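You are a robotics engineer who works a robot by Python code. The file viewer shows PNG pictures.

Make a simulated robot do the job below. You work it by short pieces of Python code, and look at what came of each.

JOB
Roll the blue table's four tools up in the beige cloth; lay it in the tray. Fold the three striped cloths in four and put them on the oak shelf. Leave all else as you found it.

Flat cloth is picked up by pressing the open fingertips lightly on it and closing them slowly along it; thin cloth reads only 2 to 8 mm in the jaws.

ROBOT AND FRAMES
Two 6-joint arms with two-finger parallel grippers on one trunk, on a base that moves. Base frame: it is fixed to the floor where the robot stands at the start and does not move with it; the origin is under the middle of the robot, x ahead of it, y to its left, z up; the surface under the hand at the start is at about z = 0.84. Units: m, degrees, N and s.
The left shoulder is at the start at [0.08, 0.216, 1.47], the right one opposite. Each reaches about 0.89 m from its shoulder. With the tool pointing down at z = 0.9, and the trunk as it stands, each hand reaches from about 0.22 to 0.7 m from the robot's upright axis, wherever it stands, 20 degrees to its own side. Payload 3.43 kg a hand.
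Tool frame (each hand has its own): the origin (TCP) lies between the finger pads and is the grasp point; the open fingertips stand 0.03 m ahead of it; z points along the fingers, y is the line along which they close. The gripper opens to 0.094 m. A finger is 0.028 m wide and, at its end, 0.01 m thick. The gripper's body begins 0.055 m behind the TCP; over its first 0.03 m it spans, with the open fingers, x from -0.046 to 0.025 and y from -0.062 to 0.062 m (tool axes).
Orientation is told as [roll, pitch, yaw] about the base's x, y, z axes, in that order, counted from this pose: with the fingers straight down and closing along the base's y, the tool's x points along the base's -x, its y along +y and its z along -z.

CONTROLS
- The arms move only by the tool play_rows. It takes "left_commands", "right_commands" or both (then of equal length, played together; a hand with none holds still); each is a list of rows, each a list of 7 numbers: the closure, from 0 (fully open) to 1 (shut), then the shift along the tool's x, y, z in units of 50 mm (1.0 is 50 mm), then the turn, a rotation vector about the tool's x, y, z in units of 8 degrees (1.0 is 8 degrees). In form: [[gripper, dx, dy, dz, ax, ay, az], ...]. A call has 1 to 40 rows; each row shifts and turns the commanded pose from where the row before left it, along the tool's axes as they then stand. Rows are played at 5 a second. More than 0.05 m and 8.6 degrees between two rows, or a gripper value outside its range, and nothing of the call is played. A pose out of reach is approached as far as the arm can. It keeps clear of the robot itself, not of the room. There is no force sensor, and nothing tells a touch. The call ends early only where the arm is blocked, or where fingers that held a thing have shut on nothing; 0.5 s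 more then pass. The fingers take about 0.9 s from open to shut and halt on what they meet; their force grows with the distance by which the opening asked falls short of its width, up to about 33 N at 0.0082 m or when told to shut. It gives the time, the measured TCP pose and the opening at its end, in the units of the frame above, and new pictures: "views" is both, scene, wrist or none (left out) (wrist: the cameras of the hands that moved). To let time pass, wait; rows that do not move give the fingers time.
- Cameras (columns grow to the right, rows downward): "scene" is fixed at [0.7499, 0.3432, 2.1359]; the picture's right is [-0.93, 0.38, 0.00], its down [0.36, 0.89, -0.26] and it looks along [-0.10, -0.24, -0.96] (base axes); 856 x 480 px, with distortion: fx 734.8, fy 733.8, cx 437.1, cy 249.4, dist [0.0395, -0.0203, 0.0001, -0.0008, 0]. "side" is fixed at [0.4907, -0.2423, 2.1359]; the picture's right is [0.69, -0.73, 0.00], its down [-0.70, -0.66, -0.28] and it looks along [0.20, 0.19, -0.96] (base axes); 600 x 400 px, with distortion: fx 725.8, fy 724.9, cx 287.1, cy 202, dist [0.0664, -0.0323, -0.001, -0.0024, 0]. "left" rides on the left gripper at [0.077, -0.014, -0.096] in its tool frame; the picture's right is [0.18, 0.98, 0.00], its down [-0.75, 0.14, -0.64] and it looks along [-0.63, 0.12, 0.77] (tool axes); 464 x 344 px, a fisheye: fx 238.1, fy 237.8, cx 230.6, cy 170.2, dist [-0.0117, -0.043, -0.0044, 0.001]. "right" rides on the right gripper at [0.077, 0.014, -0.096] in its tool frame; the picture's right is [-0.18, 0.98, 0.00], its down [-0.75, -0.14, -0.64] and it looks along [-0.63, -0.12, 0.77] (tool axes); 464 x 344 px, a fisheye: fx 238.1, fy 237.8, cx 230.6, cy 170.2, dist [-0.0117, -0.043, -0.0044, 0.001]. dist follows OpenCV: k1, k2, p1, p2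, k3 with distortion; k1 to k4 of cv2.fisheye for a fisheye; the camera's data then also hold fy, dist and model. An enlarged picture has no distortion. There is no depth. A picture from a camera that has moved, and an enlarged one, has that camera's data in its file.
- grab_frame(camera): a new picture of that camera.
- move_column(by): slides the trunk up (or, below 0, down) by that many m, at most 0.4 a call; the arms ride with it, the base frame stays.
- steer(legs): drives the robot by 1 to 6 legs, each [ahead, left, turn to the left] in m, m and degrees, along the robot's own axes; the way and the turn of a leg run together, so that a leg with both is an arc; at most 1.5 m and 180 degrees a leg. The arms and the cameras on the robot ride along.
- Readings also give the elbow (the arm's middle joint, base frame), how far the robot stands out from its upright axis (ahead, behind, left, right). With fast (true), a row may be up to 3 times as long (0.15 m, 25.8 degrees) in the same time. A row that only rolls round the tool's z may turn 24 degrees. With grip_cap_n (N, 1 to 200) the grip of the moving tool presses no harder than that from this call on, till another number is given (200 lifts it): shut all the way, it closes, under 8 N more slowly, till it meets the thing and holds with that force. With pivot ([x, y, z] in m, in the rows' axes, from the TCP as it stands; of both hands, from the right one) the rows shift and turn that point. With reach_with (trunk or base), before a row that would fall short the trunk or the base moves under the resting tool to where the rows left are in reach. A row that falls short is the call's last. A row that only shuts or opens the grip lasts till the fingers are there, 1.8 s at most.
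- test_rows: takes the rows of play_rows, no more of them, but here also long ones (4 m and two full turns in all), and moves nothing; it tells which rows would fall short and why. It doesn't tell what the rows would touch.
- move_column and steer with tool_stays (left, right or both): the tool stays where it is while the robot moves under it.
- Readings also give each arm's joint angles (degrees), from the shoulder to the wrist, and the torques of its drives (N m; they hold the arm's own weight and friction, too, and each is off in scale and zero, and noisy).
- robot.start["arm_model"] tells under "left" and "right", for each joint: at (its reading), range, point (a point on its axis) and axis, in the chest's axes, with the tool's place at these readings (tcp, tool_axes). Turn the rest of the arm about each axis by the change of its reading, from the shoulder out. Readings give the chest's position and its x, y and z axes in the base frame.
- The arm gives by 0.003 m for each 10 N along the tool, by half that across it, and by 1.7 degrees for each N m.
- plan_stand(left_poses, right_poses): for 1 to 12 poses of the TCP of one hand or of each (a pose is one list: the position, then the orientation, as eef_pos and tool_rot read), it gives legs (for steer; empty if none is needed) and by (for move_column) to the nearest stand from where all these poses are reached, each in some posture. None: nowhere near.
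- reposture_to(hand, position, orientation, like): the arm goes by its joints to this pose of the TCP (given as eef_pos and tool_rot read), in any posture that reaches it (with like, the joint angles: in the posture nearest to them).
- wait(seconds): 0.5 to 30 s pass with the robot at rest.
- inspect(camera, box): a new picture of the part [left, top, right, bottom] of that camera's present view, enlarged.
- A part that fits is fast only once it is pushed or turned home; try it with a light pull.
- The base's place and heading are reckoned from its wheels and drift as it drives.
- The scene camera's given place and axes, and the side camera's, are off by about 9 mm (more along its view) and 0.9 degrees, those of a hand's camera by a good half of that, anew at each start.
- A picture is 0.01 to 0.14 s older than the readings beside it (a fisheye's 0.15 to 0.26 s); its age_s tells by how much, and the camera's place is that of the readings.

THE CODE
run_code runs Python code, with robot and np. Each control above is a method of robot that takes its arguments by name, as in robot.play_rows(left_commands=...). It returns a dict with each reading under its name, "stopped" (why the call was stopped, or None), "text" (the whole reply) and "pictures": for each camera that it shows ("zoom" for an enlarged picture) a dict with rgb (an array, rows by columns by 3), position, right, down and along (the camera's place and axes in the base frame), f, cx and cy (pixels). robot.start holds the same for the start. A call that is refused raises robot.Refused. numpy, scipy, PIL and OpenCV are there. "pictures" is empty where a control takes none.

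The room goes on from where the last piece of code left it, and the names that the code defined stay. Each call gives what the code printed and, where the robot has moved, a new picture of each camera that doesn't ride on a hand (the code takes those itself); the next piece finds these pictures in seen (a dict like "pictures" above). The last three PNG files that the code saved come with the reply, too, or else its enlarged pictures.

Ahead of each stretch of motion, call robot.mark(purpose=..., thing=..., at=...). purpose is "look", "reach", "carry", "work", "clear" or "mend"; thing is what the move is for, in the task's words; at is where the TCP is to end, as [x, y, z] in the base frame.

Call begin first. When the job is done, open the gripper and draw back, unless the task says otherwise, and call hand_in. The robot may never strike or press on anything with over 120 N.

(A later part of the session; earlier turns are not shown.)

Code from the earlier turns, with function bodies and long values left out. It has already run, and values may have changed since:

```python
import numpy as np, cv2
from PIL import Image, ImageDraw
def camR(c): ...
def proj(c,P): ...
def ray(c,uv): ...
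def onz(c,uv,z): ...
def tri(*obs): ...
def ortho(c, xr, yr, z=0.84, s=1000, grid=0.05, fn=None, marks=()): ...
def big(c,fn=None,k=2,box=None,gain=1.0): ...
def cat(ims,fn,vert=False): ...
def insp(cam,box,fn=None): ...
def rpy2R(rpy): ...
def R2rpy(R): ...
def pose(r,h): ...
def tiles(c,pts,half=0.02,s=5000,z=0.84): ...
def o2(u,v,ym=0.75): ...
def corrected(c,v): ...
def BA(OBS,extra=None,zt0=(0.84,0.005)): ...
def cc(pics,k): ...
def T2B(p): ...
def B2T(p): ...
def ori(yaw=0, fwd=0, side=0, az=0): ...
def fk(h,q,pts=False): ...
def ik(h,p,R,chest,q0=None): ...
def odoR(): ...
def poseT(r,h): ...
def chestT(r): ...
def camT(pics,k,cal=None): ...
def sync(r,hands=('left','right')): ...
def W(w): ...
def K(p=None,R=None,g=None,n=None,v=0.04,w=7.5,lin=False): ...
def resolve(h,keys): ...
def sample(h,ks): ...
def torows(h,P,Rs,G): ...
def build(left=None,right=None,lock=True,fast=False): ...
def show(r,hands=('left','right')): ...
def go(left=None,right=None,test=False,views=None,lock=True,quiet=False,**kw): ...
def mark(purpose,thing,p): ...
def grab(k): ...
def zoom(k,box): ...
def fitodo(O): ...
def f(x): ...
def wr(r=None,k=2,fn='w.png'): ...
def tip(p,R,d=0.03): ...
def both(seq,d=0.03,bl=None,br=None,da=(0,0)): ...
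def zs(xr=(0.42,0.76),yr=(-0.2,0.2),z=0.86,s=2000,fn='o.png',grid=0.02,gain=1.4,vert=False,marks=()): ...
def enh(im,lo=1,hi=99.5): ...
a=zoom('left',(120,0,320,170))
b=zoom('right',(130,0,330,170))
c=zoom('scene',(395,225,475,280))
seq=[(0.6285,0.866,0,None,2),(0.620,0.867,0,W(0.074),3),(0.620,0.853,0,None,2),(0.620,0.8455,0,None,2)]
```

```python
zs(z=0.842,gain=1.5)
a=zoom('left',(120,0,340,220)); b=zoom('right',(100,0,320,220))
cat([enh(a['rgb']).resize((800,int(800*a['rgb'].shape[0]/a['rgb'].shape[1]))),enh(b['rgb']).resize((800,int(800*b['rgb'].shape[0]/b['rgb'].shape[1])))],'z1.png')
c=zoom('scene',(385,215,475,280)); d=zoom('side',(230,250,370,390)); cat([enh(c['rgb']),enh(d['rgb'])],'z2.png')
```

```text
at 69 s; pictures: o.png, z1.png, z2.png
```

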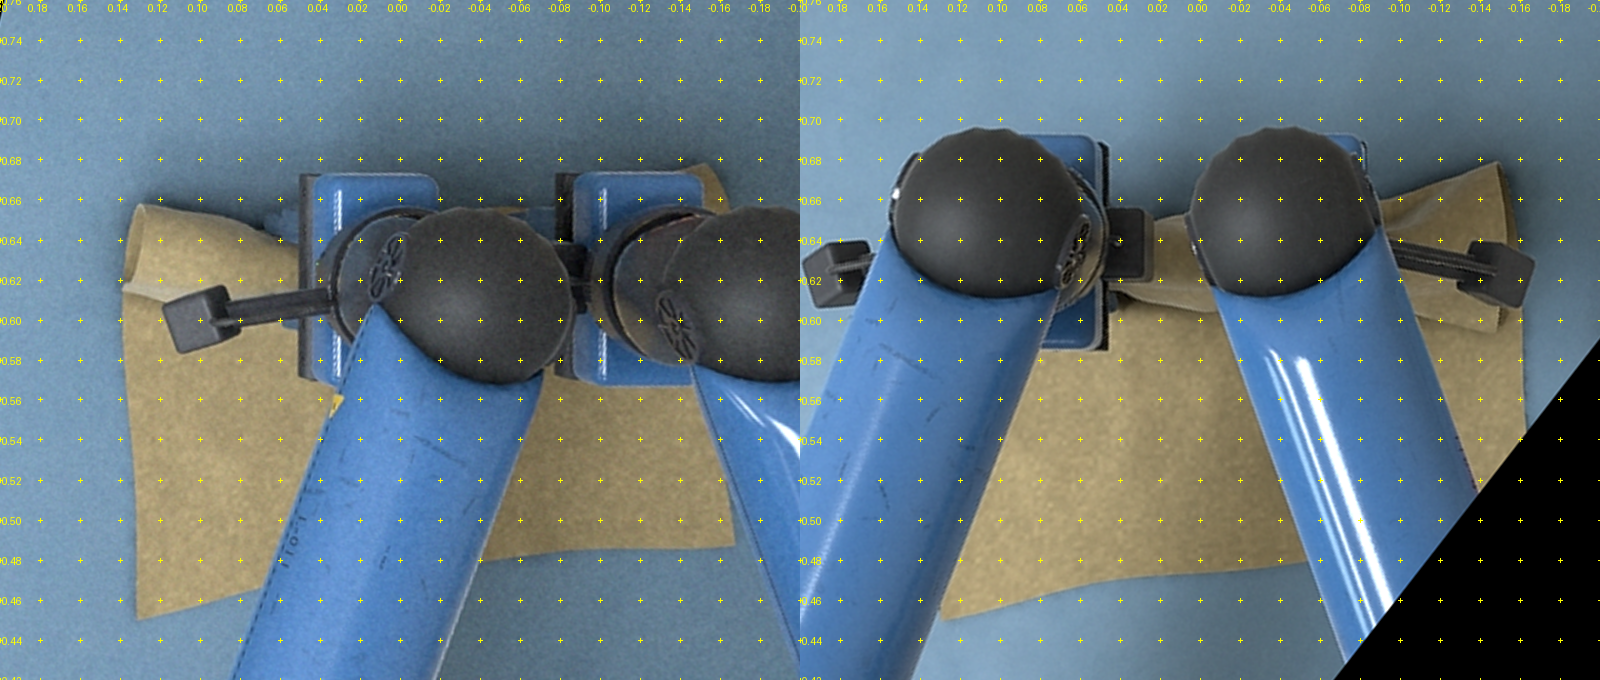

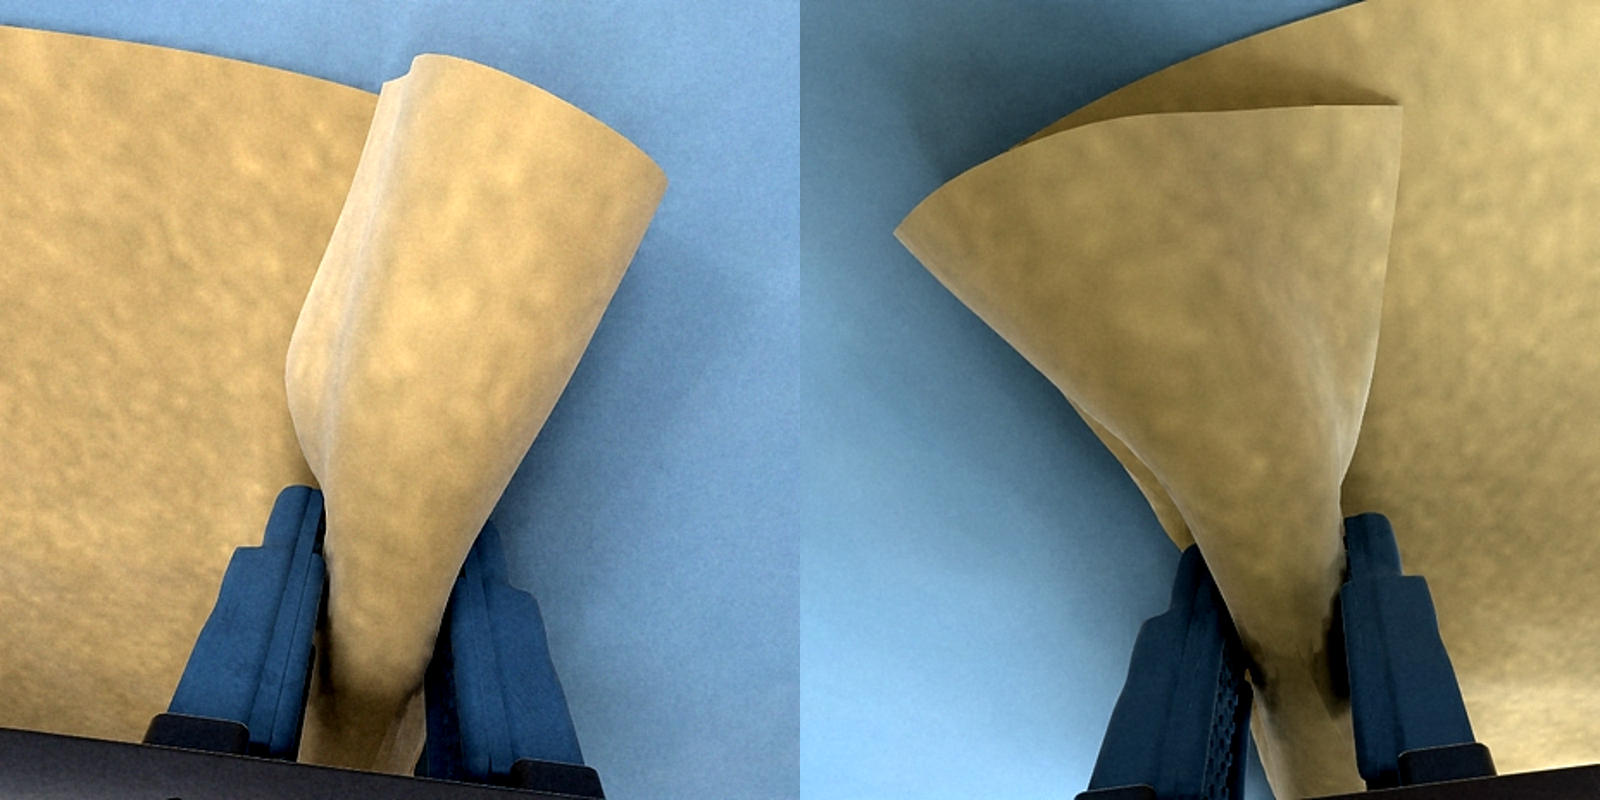

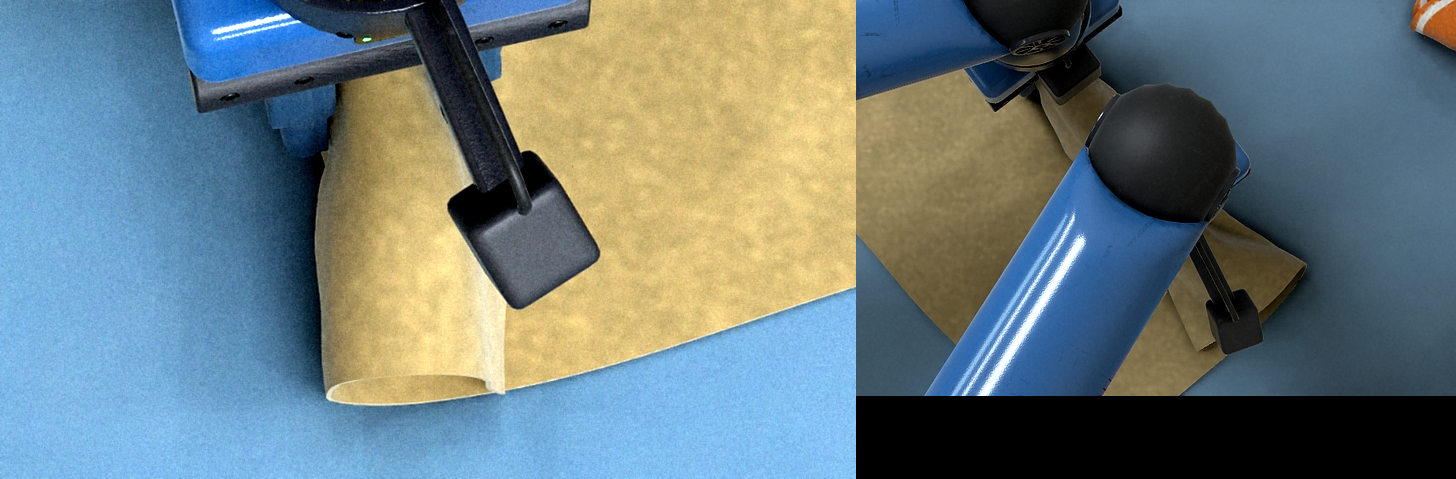

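```python
mark('work','bundle in the beige cloth (roll)',(0.57,0.055,0.885))
seq=[(0.625,0.869,8,None,2),(0.606,0.876,32,None,4),(0.585,0.878,55,None,4)]
go(**both(seq,d=0.015),test=True)
r=go(**both(seq,d=0.015))
wr(); zs(z=0.87,xr=(0.42,0.70),gain=1.5)
```

```text
rows 10
every row is in reach
t=71.2 stopped=stopped in row 6 (right hand): the held thing left the tool; the commanded pose is now the measured one chest=[ 0.128 -0.001  1.47 ]
 left p=[0.6035 0.0552 0.8894] err_mm=[30.8  0.2  2.8] ang=27.8 w=0.0264 q=[-28, -2, 0, 92, -14, -67, -59] tq=[0.27, 10.68, -0.08, 7.06, -0.24, 0.27, -0.1]
 right p=[ 0.6033 -0.0655  0.8884] err_mm=[30.6 -0.5  1.8] ang=27.7 w=0.0196 q=[-27, -3, 0, 93, -13, -66, -60] tq=[1.51, 8.6, 0.25, 7.2, -0.23, 0.18, -0.08]
clock: 71.2
left_eef_pos: [0.6025, -0.0399, 0.8894]
left_tool_rot: [27.2, 0.0, -98.7]
left_width: 0.0264
left_joint angles: [-27.9, -2.0, 0.0, 92.5, -13.7, -66.6, -58.9]
left_joint torques: [0.27, 10.68, -0.08, 7.06, -0.24, 0.27, -0.1]
left_elbow: [0.255, 0.166, 1.107]
right_eef_pos: [0.5831, -0.159, 0.8884]
right_tool_rot: [-27.3, 0.0, 80.6]
right_width: 0.0196
right_joint angles: [-26.7, -2.7, 0.0, 93.0, -13.2, -66.1, -60.3]
right_joint torques: [1.51, 8.6, 0.25, 7.2, -0.23, 0.18, -0.08]
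right_elbow: [0.186, -0.239, 1.106]
left joints allow a turn about the tool's z of: [110.0, -230.0]
right joints allow a turn about the tool's z of: [230.0, -110.0]
trunk travel left (down, up): [-0.802, 0
Traceback (most recent call last):
  File "code34", line 5, in <module>
    r=go(**both(seq,d=0.015))
RuntimeError: stopped or short
at 71 s; pictures: scene, side
```

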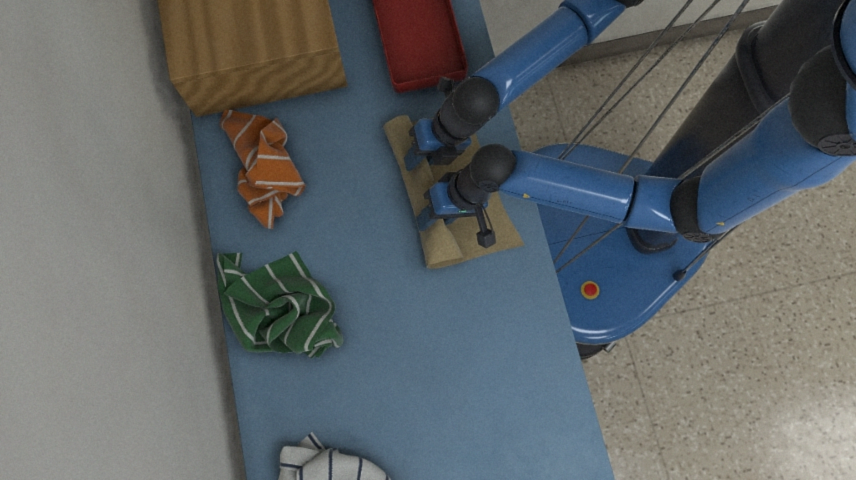

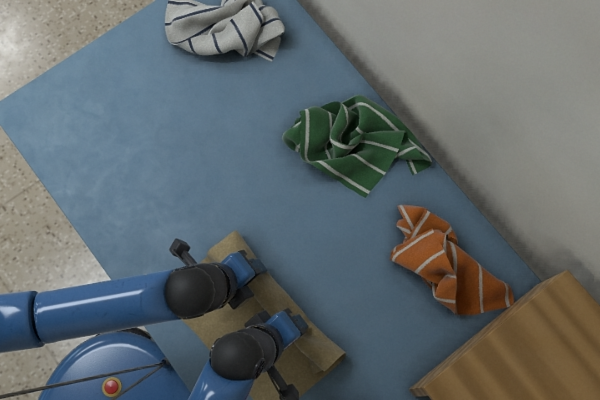

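```python
wr(); zs(z=0.86,xr=(0.42,0.70),gain=1.5)
a=zoom('left',(100,0,340,220)); b=zoom('right',(100,0,340,220))
cat([enh(a['rgb']).resize((800,int(800*a['rgb'].shape[0]/a['rgb'].shape[1]))),enh(b['rgb']).resize((800,int(800*b['rgb'].shape[0]/b['rgb'].shape[1])))],'z1.png')
```

```text
at 72 s; pictures: w.png, o.png, z1.png
```

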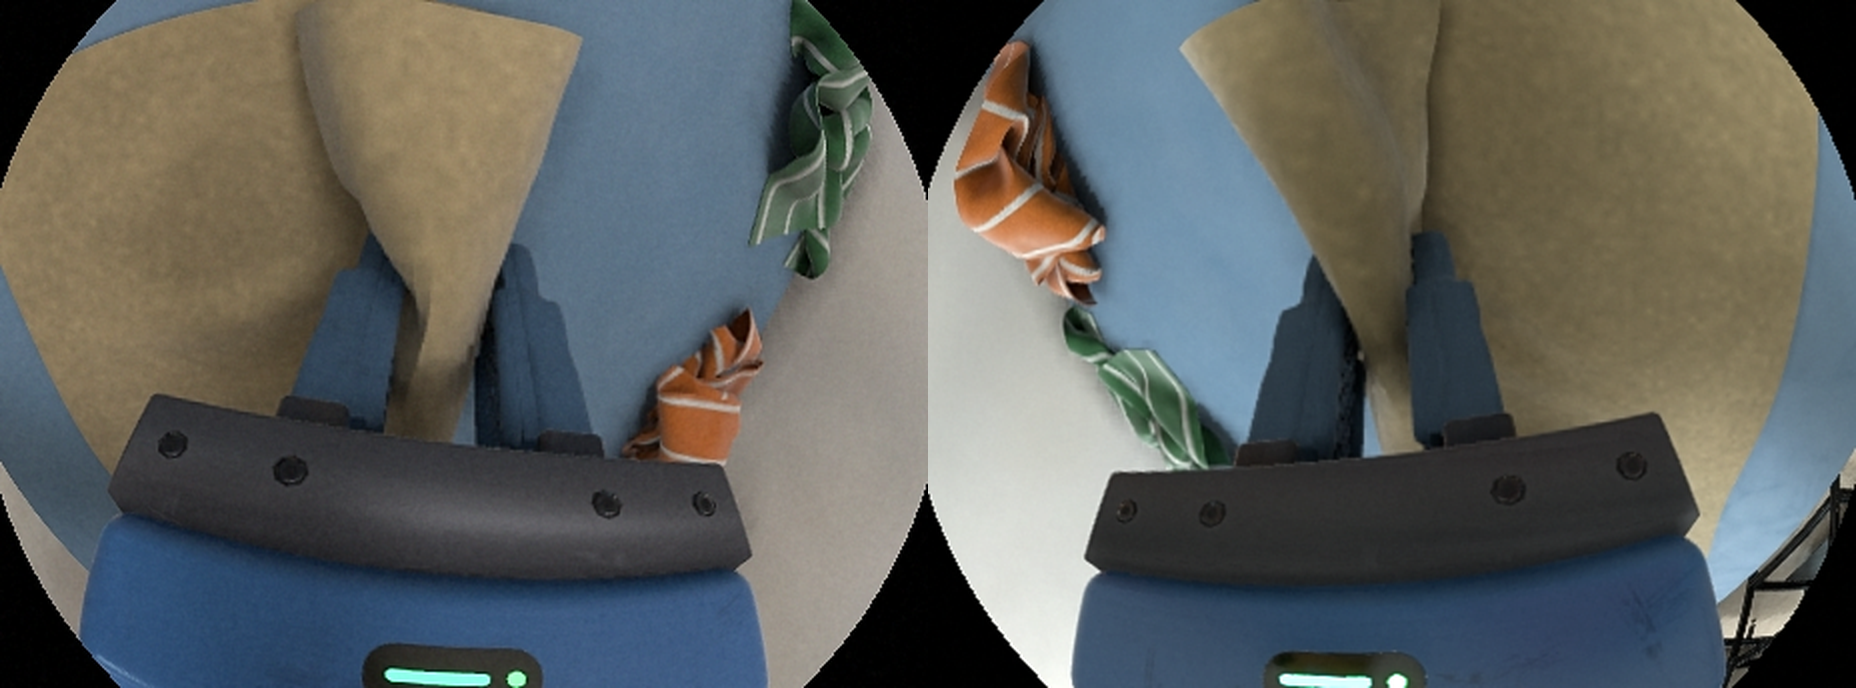

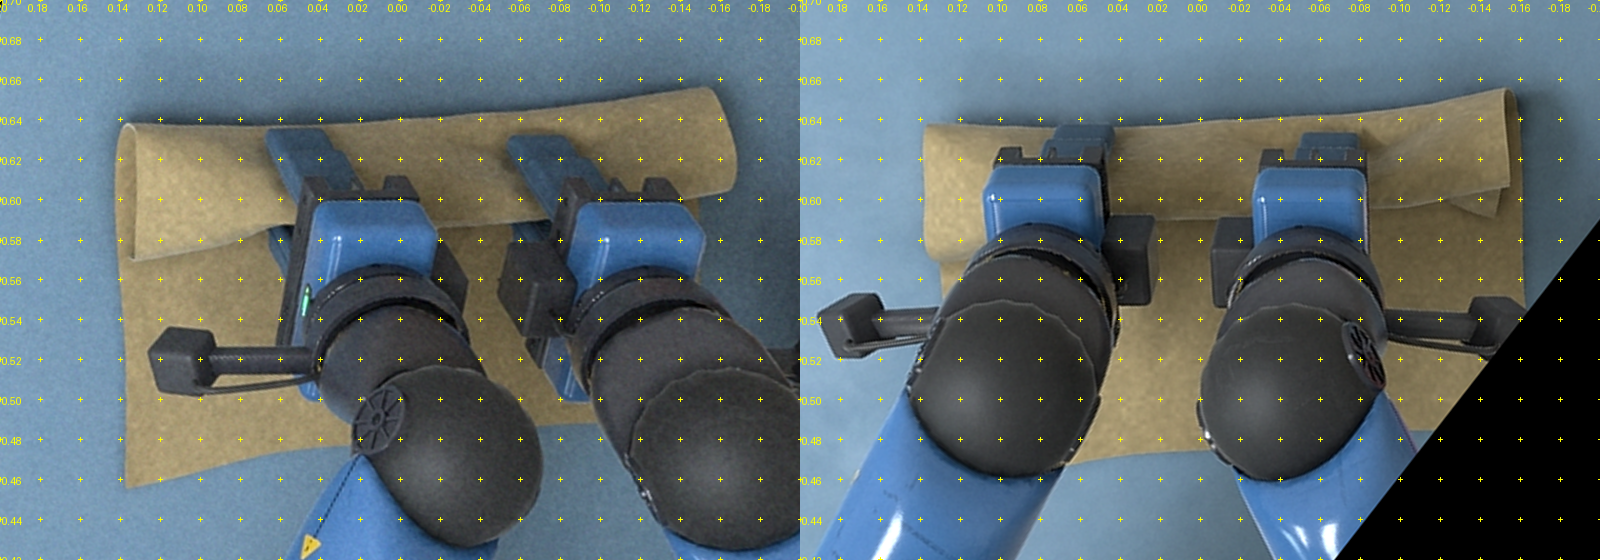

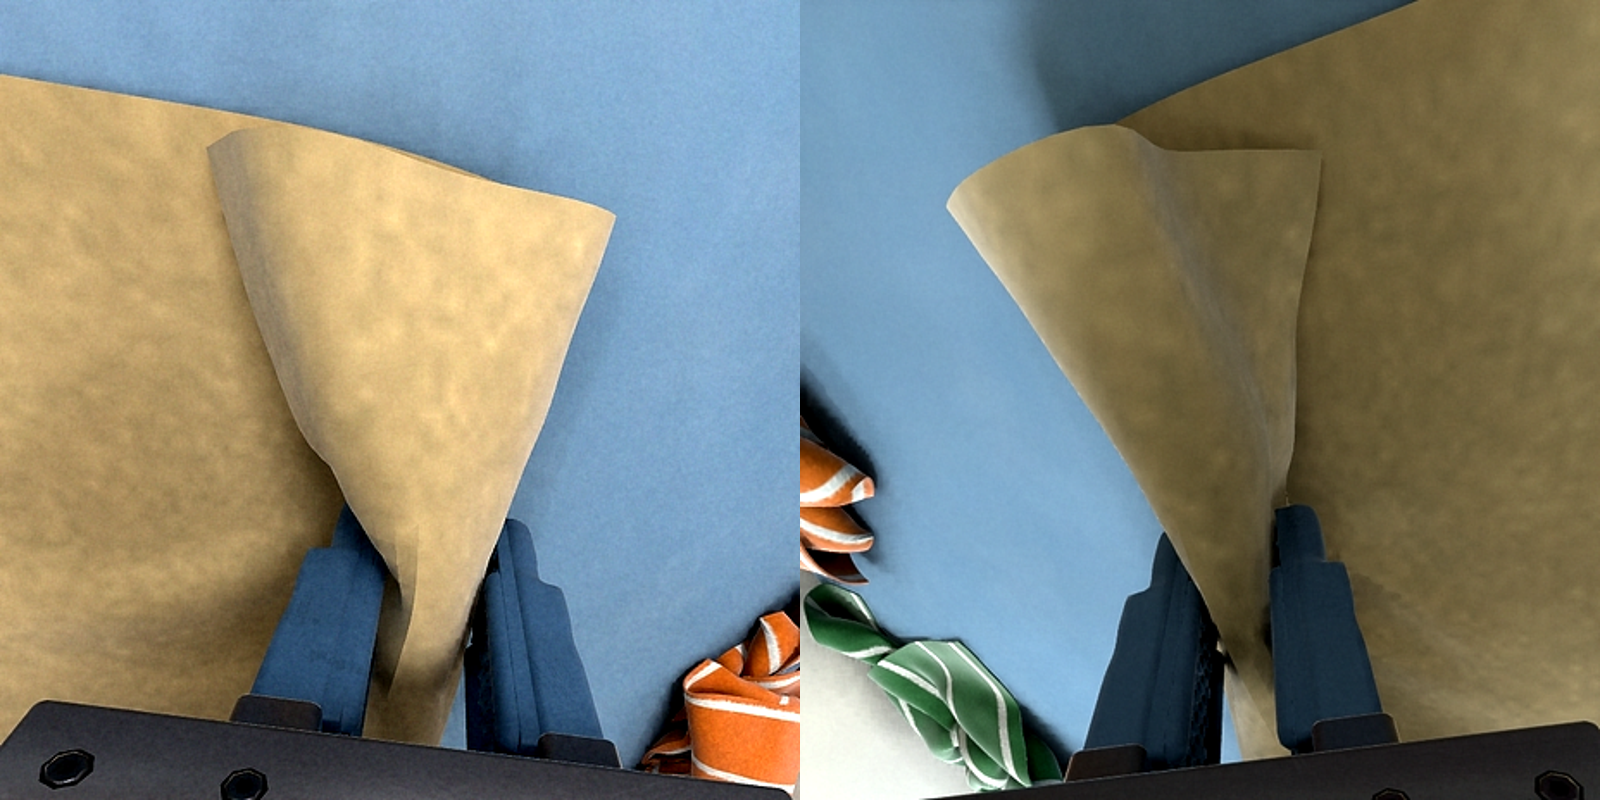

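```python
mark('clear','bundle in the beige cloth',(0.57,0.058,0.93))
r=go(**both([(0.616,0.861,24,W(0.044),3)]),quiet=True,grip_cap_n=25)
mark('reach','beige cloth (near edge)',(0.485,0.062,0.91))
r=go(**both([(0.600,0.897,22,W(0.046),3),(0.55,0.912,12,W(0.036),3),(0.495,0.885,2,W(0.03),3)],bl=0.060,br=-0.085))
wr(); zs(z=0.845,xr=(0.42,0.70),gain=1.5)
```

```text
rows 9 t=74.9 stopped=None chest=[ 0.127 -0.001  1.47 ]
 left p=[0.4924 0.0597 0.9154] err_mm=[-1.6 -0.3  0.4] ang=0.3 w=0.0304 q=[-29, -6, 0, 105, -1, -97, -61] tq=[0.23, 8.71, 0.32, 6.64, 0.05, -0.03, -0.03]
 right p=[ 0.4933 -0.0852  0.9151] err_mm=[-0.6 -0.2  0.1] ang=0.1 w=0.0318 q=[-25, -7, 0, 107, -1, -97, -65] tq=[1.82, 6.94, 0.34, 7.05, -0.03, -0.24, -0.06]
at 75 s; pictures: scene, side, w.png, o.png
```

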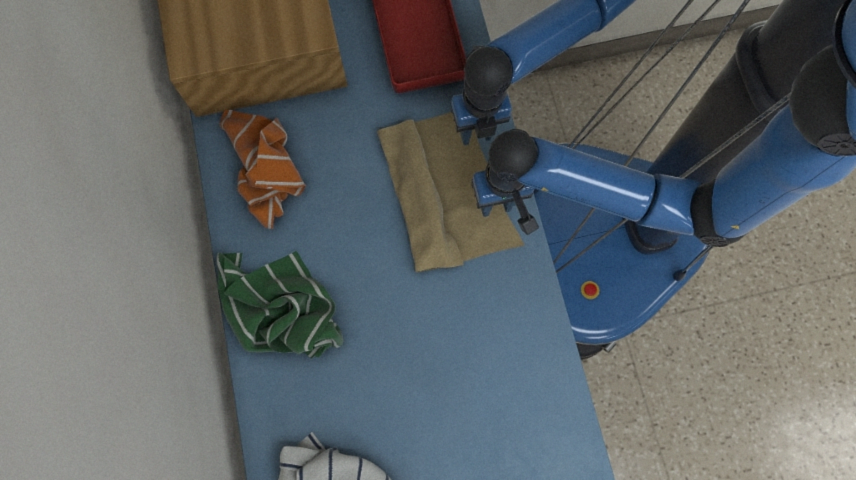

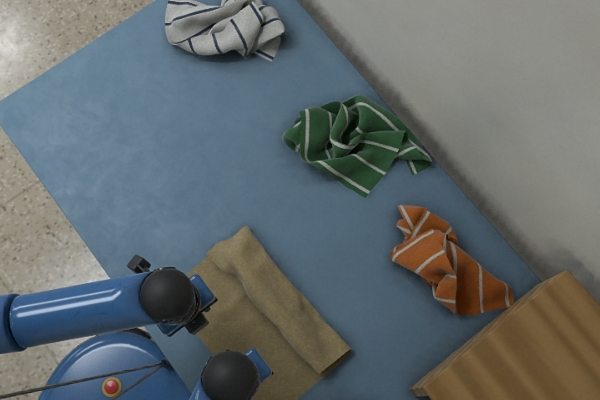

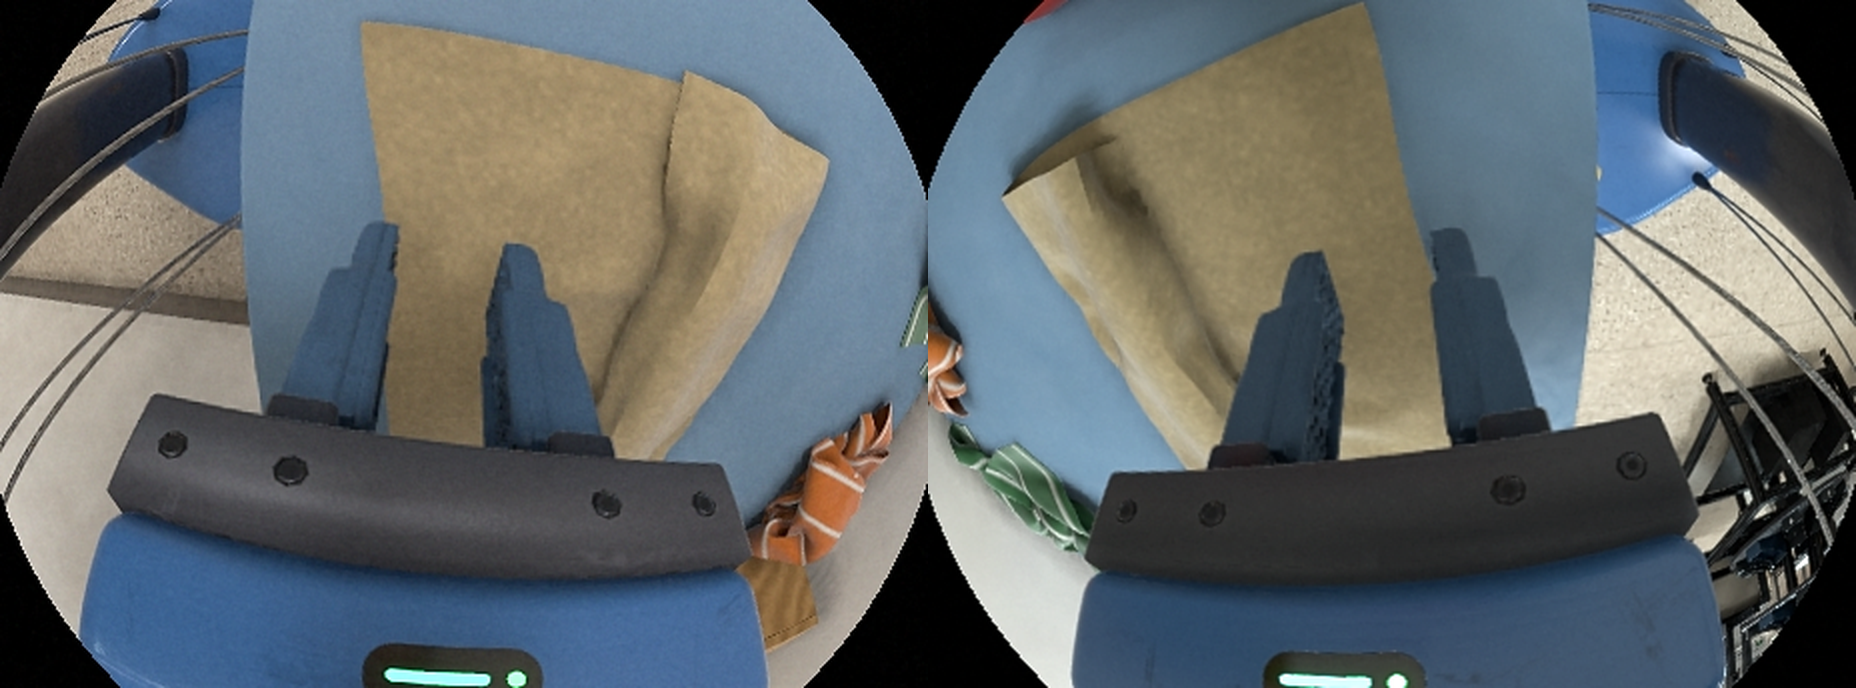

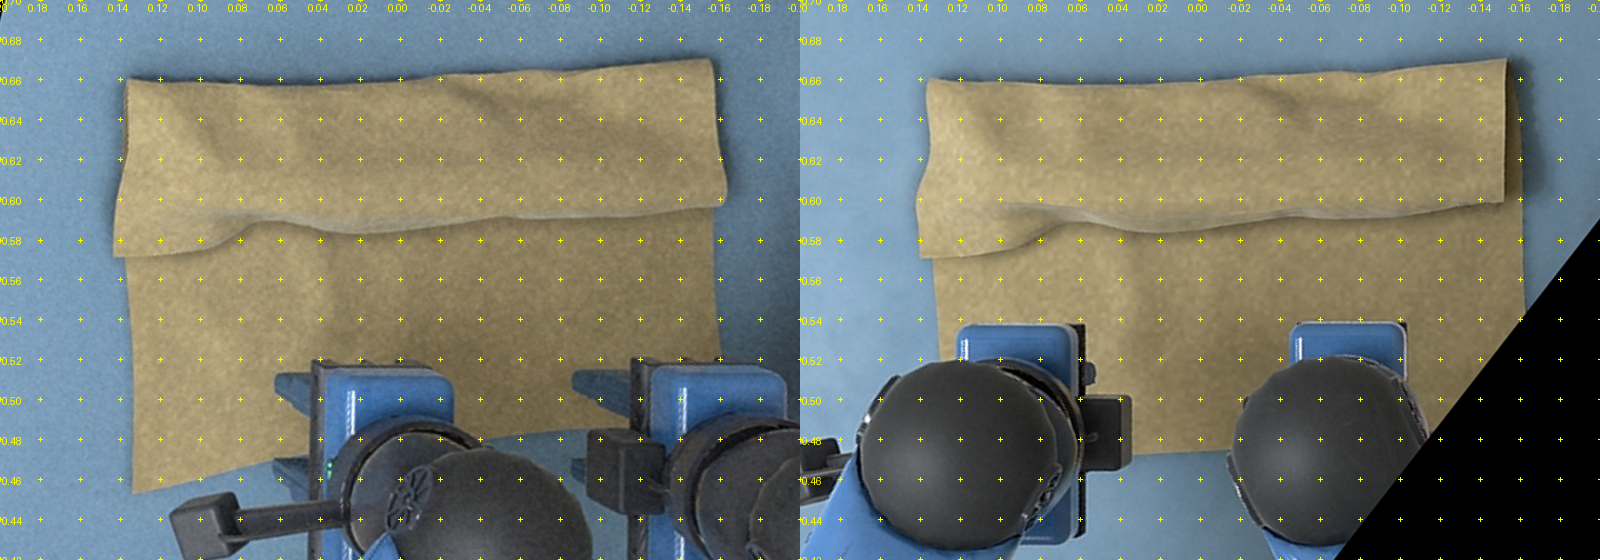

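```python
lib6=r'''
from scipy import ndimage as ndi
def zoomat(k,xr,yr,z,n=1):
    c=grab(k); uv=proj(c,[[x,y,zz] for x in xr for y in yr for zz in np.atleast_1d(z)]); H,Wd=c['rgb'].shape[:2]
    b=[max(0,uv[:,0].min()),max(0,uv[:,1].min()),min(Wd,uv[:,0].max()),min(H,uv[:,1].max())]
    zc=zoom(k,b)
    if n>1: zc['rgb']=np.mean([zc['rgb']]+[zoom(k,b)['rgb'] for i in range(n-1)],0).astype(np.uint8)
    return zc
def sweep(cs,xr,yr,zz,s=1000,sig=4,hp=4):
    cost=[];imgs=[]
    for z in zz:
        G=[];I=[]
        for c in cs:
            im=np.array(ortho(c,xr,yr,z=z,s=s*2,grid=0).reduce(2)).astype(np.float32); I.append(im)
            g=np.log(im+12); g=cv2.GaussianBlur(g,(0,0),0.7)-cv2.GaussianBlur(g,(0,0),hp); G.append(np.tanh(g*12))
        B=lambda x: cv2.GaussianBlur(x.sum(2),(0,0),sig)
        cost.append(B(G[0]*G[1])/np.sqrt(B(G[0]**2)*B(G[1]**2)+1e-7)); imgs.append((I[0]+I[1])/2)
    cost=np.array(cost); k=cost.argmax(0); Z=np.array(zz)[k]
    tex=np.take_along_axis(np.array(imgs),k[None,...,None],0)[0]
    return Z,cost.max(0),tex
def zmap(Z,Q,xr,yr,s,z0,z1,k=2,thr=0.3,step=0.02):
    col=cv2.applyColorMap(np.clip((Z-z0)/(z1-z0)*255,0,255).astype(np.uint8),cv2.COLORMAP_TURBO)[...,::-1].copy(); col[Q<thr]=40
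    I=Image.fromarray(col).resize((col.shape[1]*k,col.shape[0]*k),Image.NEAREST); D=ImageDraw.Draw(I)
    for x in np.arange(np.ceil(xr[0]/step)*step,xr[1],step):
        D.text((1,(xr[1]-x)*s*k-5),'%.2f'%x,fill=(255,255,0))
        for y in np.arange(np.ceil(yr[0]/step)*step,yr[1],step):
            i=min(int((xr[1]-x)*s),Z.shape[0]-1); j=min(int((yr[1]-y)*s),Z.shape[1]-1)
            if Q[i,j]>thr: D.text((j*k-5,i*k-5),'%d'%round((Z[i,j]-0.838)*1000),fill=(255,255,255))
    for y in np.arange(np.ceil(yr[0]/step)*step,yr[1],step): D.text(((yr[1]-y)*s*k-12,1),'%.2f'%y,fill=(255,255,0))
    return I
'''
open('lib.py','a').write(lib6); exec(lib6)
xr=(0.53,0.69); yr=(-0.18,0.16)
cs=[zoomat(k,xr,yr,(0.84,0.89),n=3) for k in ('scene','side')]
Z,Q,tex=sweep(cs,xr,yr,np.arange(0.83,0.89,0.001),sig=3.5)
zmap(Z,Q,xr,yr,1000,0.835,0.88,k=4,step=0.01).save('zm.png')
cat([enh(ortho(c,xr,yr,z=0.86,s=4000,grid=0.01)) for c in cs],'o1.png',vert=True)
```

```text
at 75 s; pictures: zm.png, o1.png
```

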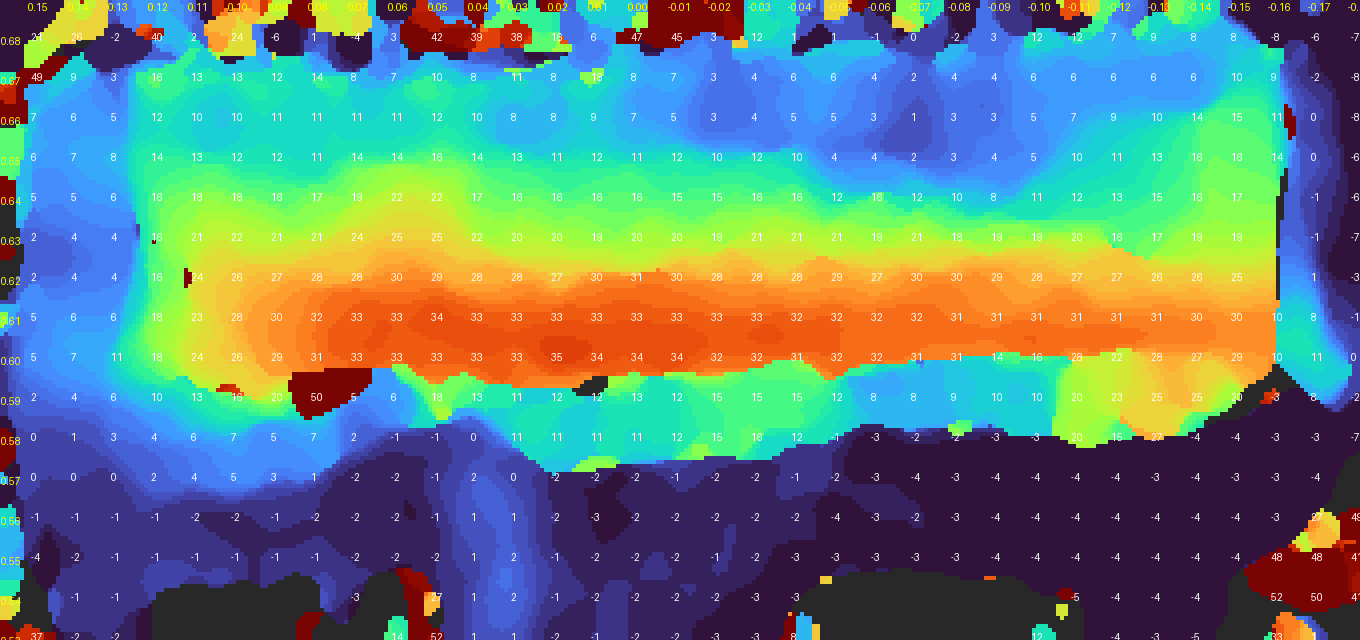

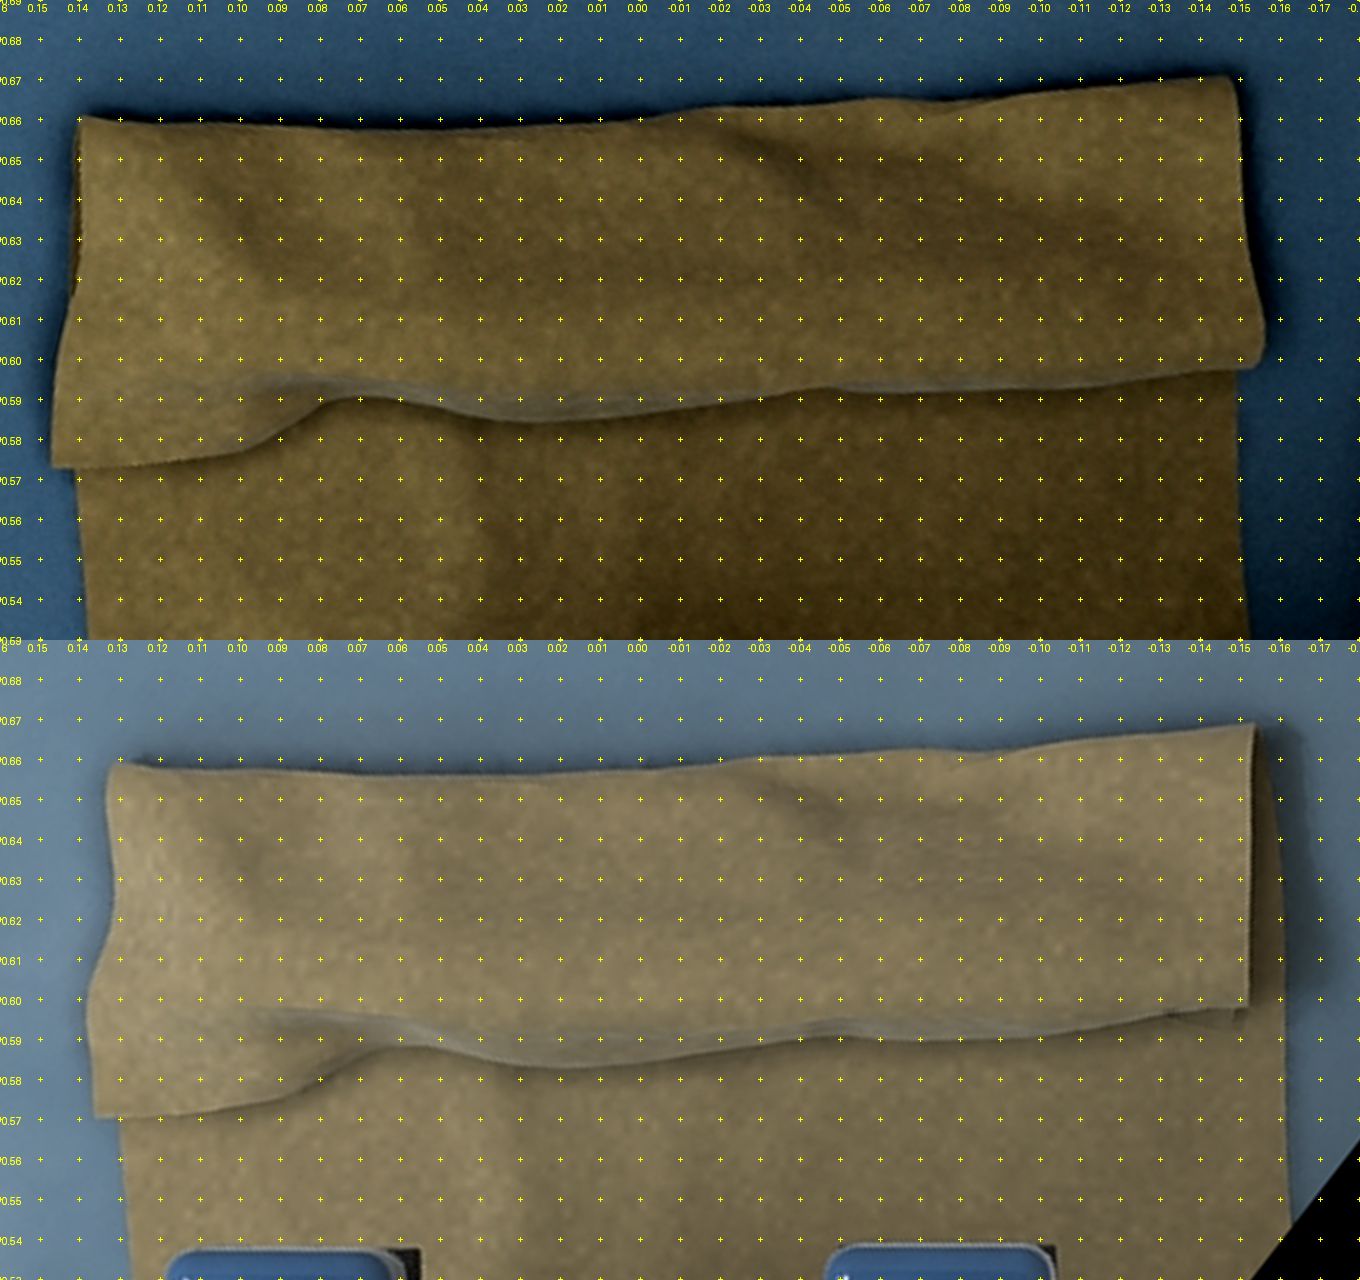

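```python
BL,BR=0.060,-0.088
mark('reach','beige cloth (near edge)',(0.487,0.06,0.87))
r=go(**both([(0.487,0.853,0,W(0.03),2),(0.487,0.840,0,None,2)],da=(0,0.0175)))
wr(fn='w0.png')
mark('work','beige cloth (pinch the near edge)',(0.497,0.06,0.87))
r=go(**both([(0.497,0.840,0,1,6)],da=(0,0.0175)))
wr()
```

```text
rows 4 t=76.2 stopped=None chest=[ 0.126 -0.001  1.47 ]
 left p=[0.486  0.0602 0.8716] err_mm=[-1.   0.2  1.6] ang=0.2 w=0.0304 q=[-29, -6, 0, 97, 0, -91, -61] tq=[-0.47, 7.74, 0.15, 6.07, 0.04, -0.05, -0.02]
 right p=[ 0.5039 -0.0878  0.8712] err_mm=[-0.6  0.2  1.2] ang=0.2 w=0.0318 q=[-23, -5, 0, 96, 0, -91, -67] tq=[1.25, 5.94, 0.29, 6.55, -0.07, -0.11, 0.01]
rows 6 t=77.7 stopped=None chest=[ 0.126 -0.001  1.47 ]
 left p=[0.4957 0.06   0.8716] err_mm=[-1.3 -0.   1.6] ang=0.1 w=0.0020 q=[-28, -4, 0, 96, 0, -91, -62] tq=[0.31, 8.04, -0.15, 5.53, -0.19, 0.02, -0.05]
 right p=[ 0.5136 -0.0874  0.8712] err_mm=[-0.9  0.6  1.2] ang=0.3 w=0.0020 q=[-23, -3, 0, 95, 0, -91, -67] tq=[1.86, 7.35, 0.24, 6.3, -0.1, -0.02, -0.06]
at 78 s; pictures: scene, side, w0.png, w.png
```

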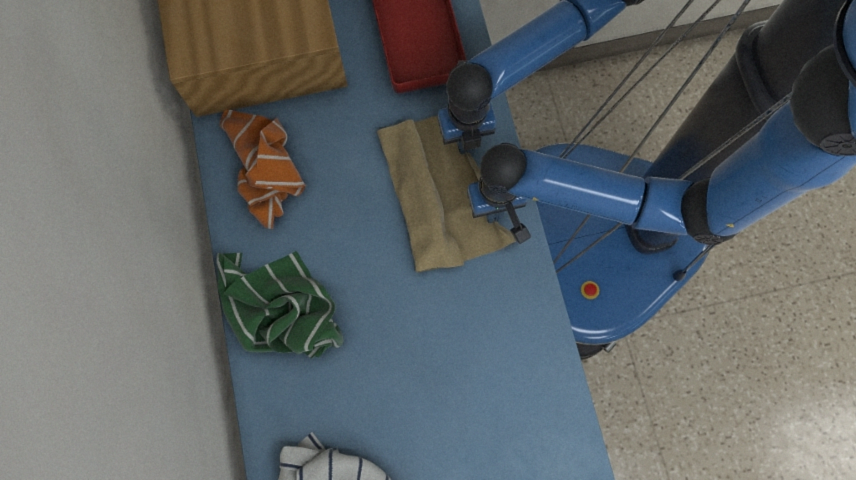

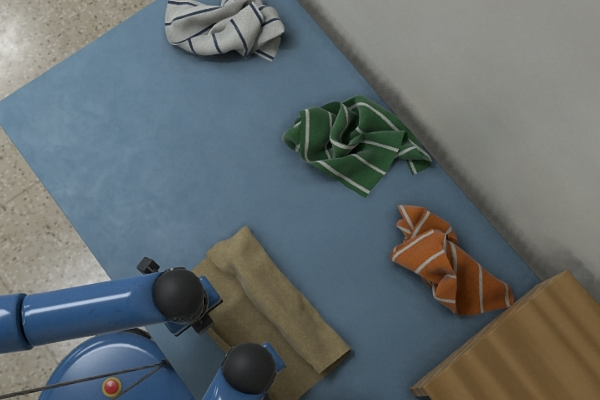

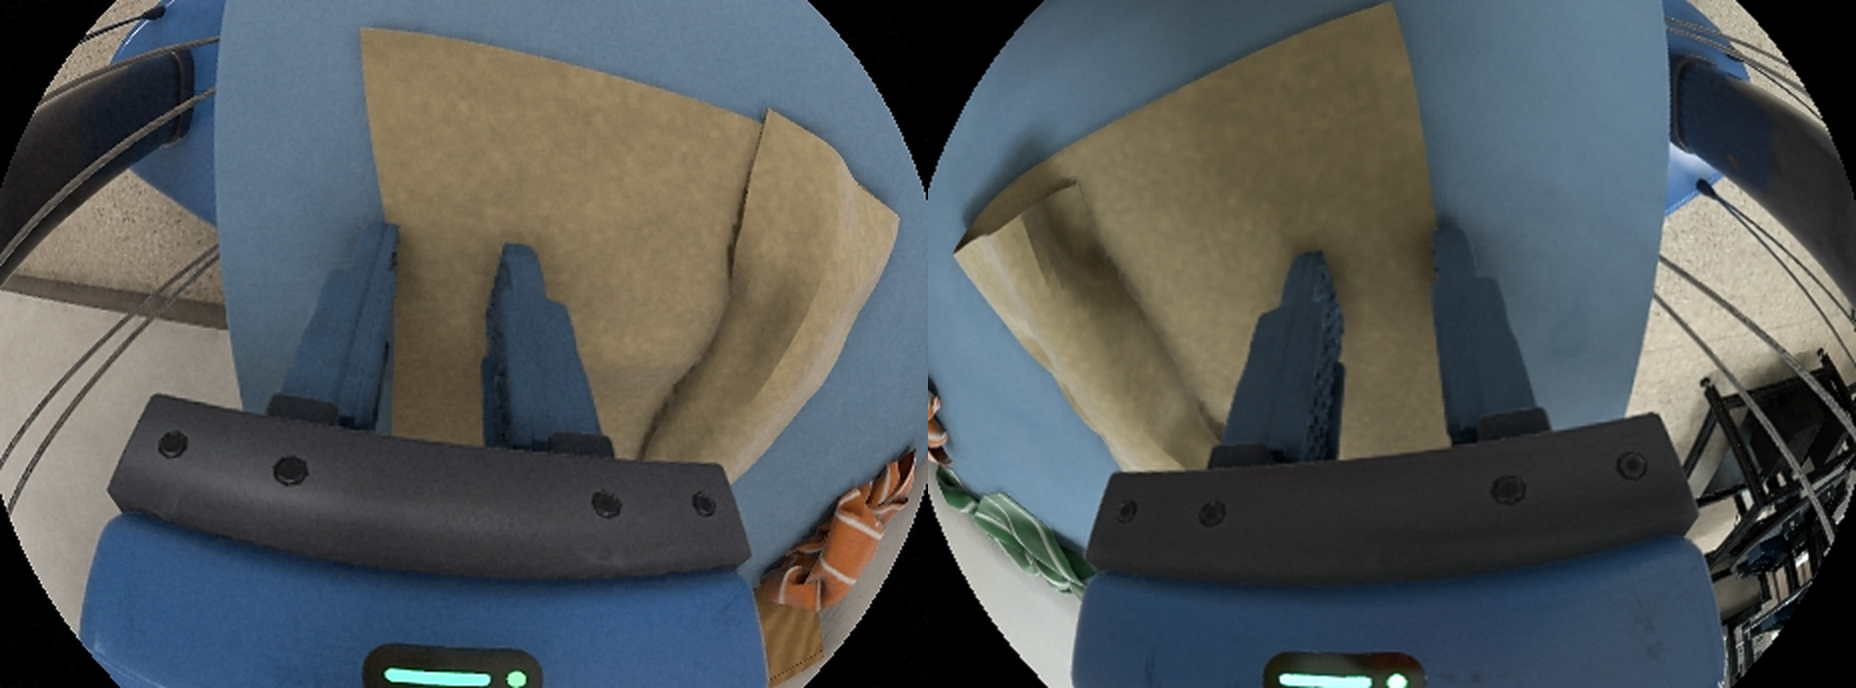

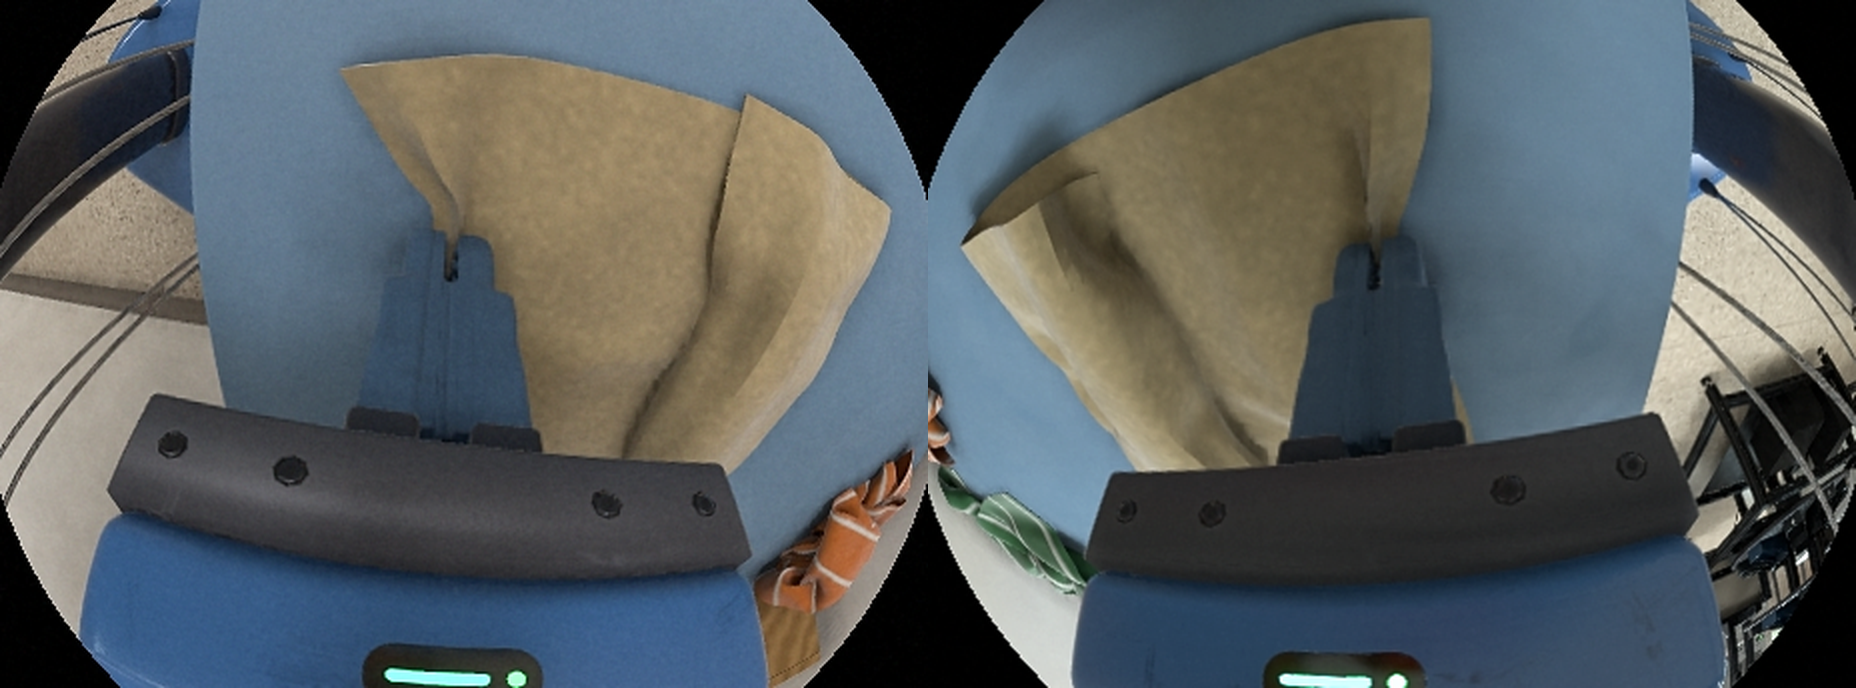

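```python
def both2(seq,d=0.03):
    # seq rows: (aL,zL),(aR,zR),tilt,g,n
    L=[];Rr=[]
    for pl,pr,t,g,n in seq:
        for out,b,y,p in ((L,BL,-90,pl),(Rr,BR,90,pr)):
            R=ori(y,t); out.append(K(tip((p[0],b,p[1]),R,d),R,g,n))
    return dict(left=L,right=Rr)
mark('work','beige cloth (wind the free end round the tools)',(0.6,0.06,0.96))
seq=[((0.506,0.866),(0.522,0.863),0,None,2),((0.540,0.908),(0.552,0.900),0,None,2),((0.596,0.934),(0.604,0.926),-4,None,3)]
go(**both2(seq),test=True)
r=go(**both2(seq))
wr(); zs(z=0.865,xr=(0.52,0.76),gain=1.5)
```

```text
rows 7
every row is in reach
rows 7 t=79.9 stopped=None chest=[ 0.126 -0.001  1.47 ]
 left p=[0.5969 0.06   0.9646] err_mm=[-1.2 -0.   0.7] ang=0.3 w=0.0020 q=[-21, 13, 0, 92, 1, -108, -69] tq=[-0.28, 15.01, -0.12, 6.76, -0.06, -0.06, 0.02]
 right p=[ 0.6052 -0.0877  0.9572] err_mm=[-0.9  0.3  1.3] ang=0.3 w=0.0020 q=[-17, 12, 0, 91, 1, -107, -72] tq=[1.21, 11.96, 0.28, 7.27, -0.04, -0.19, 0.01]
at 81 s; pictures: scene, side, w.png, o.png
```

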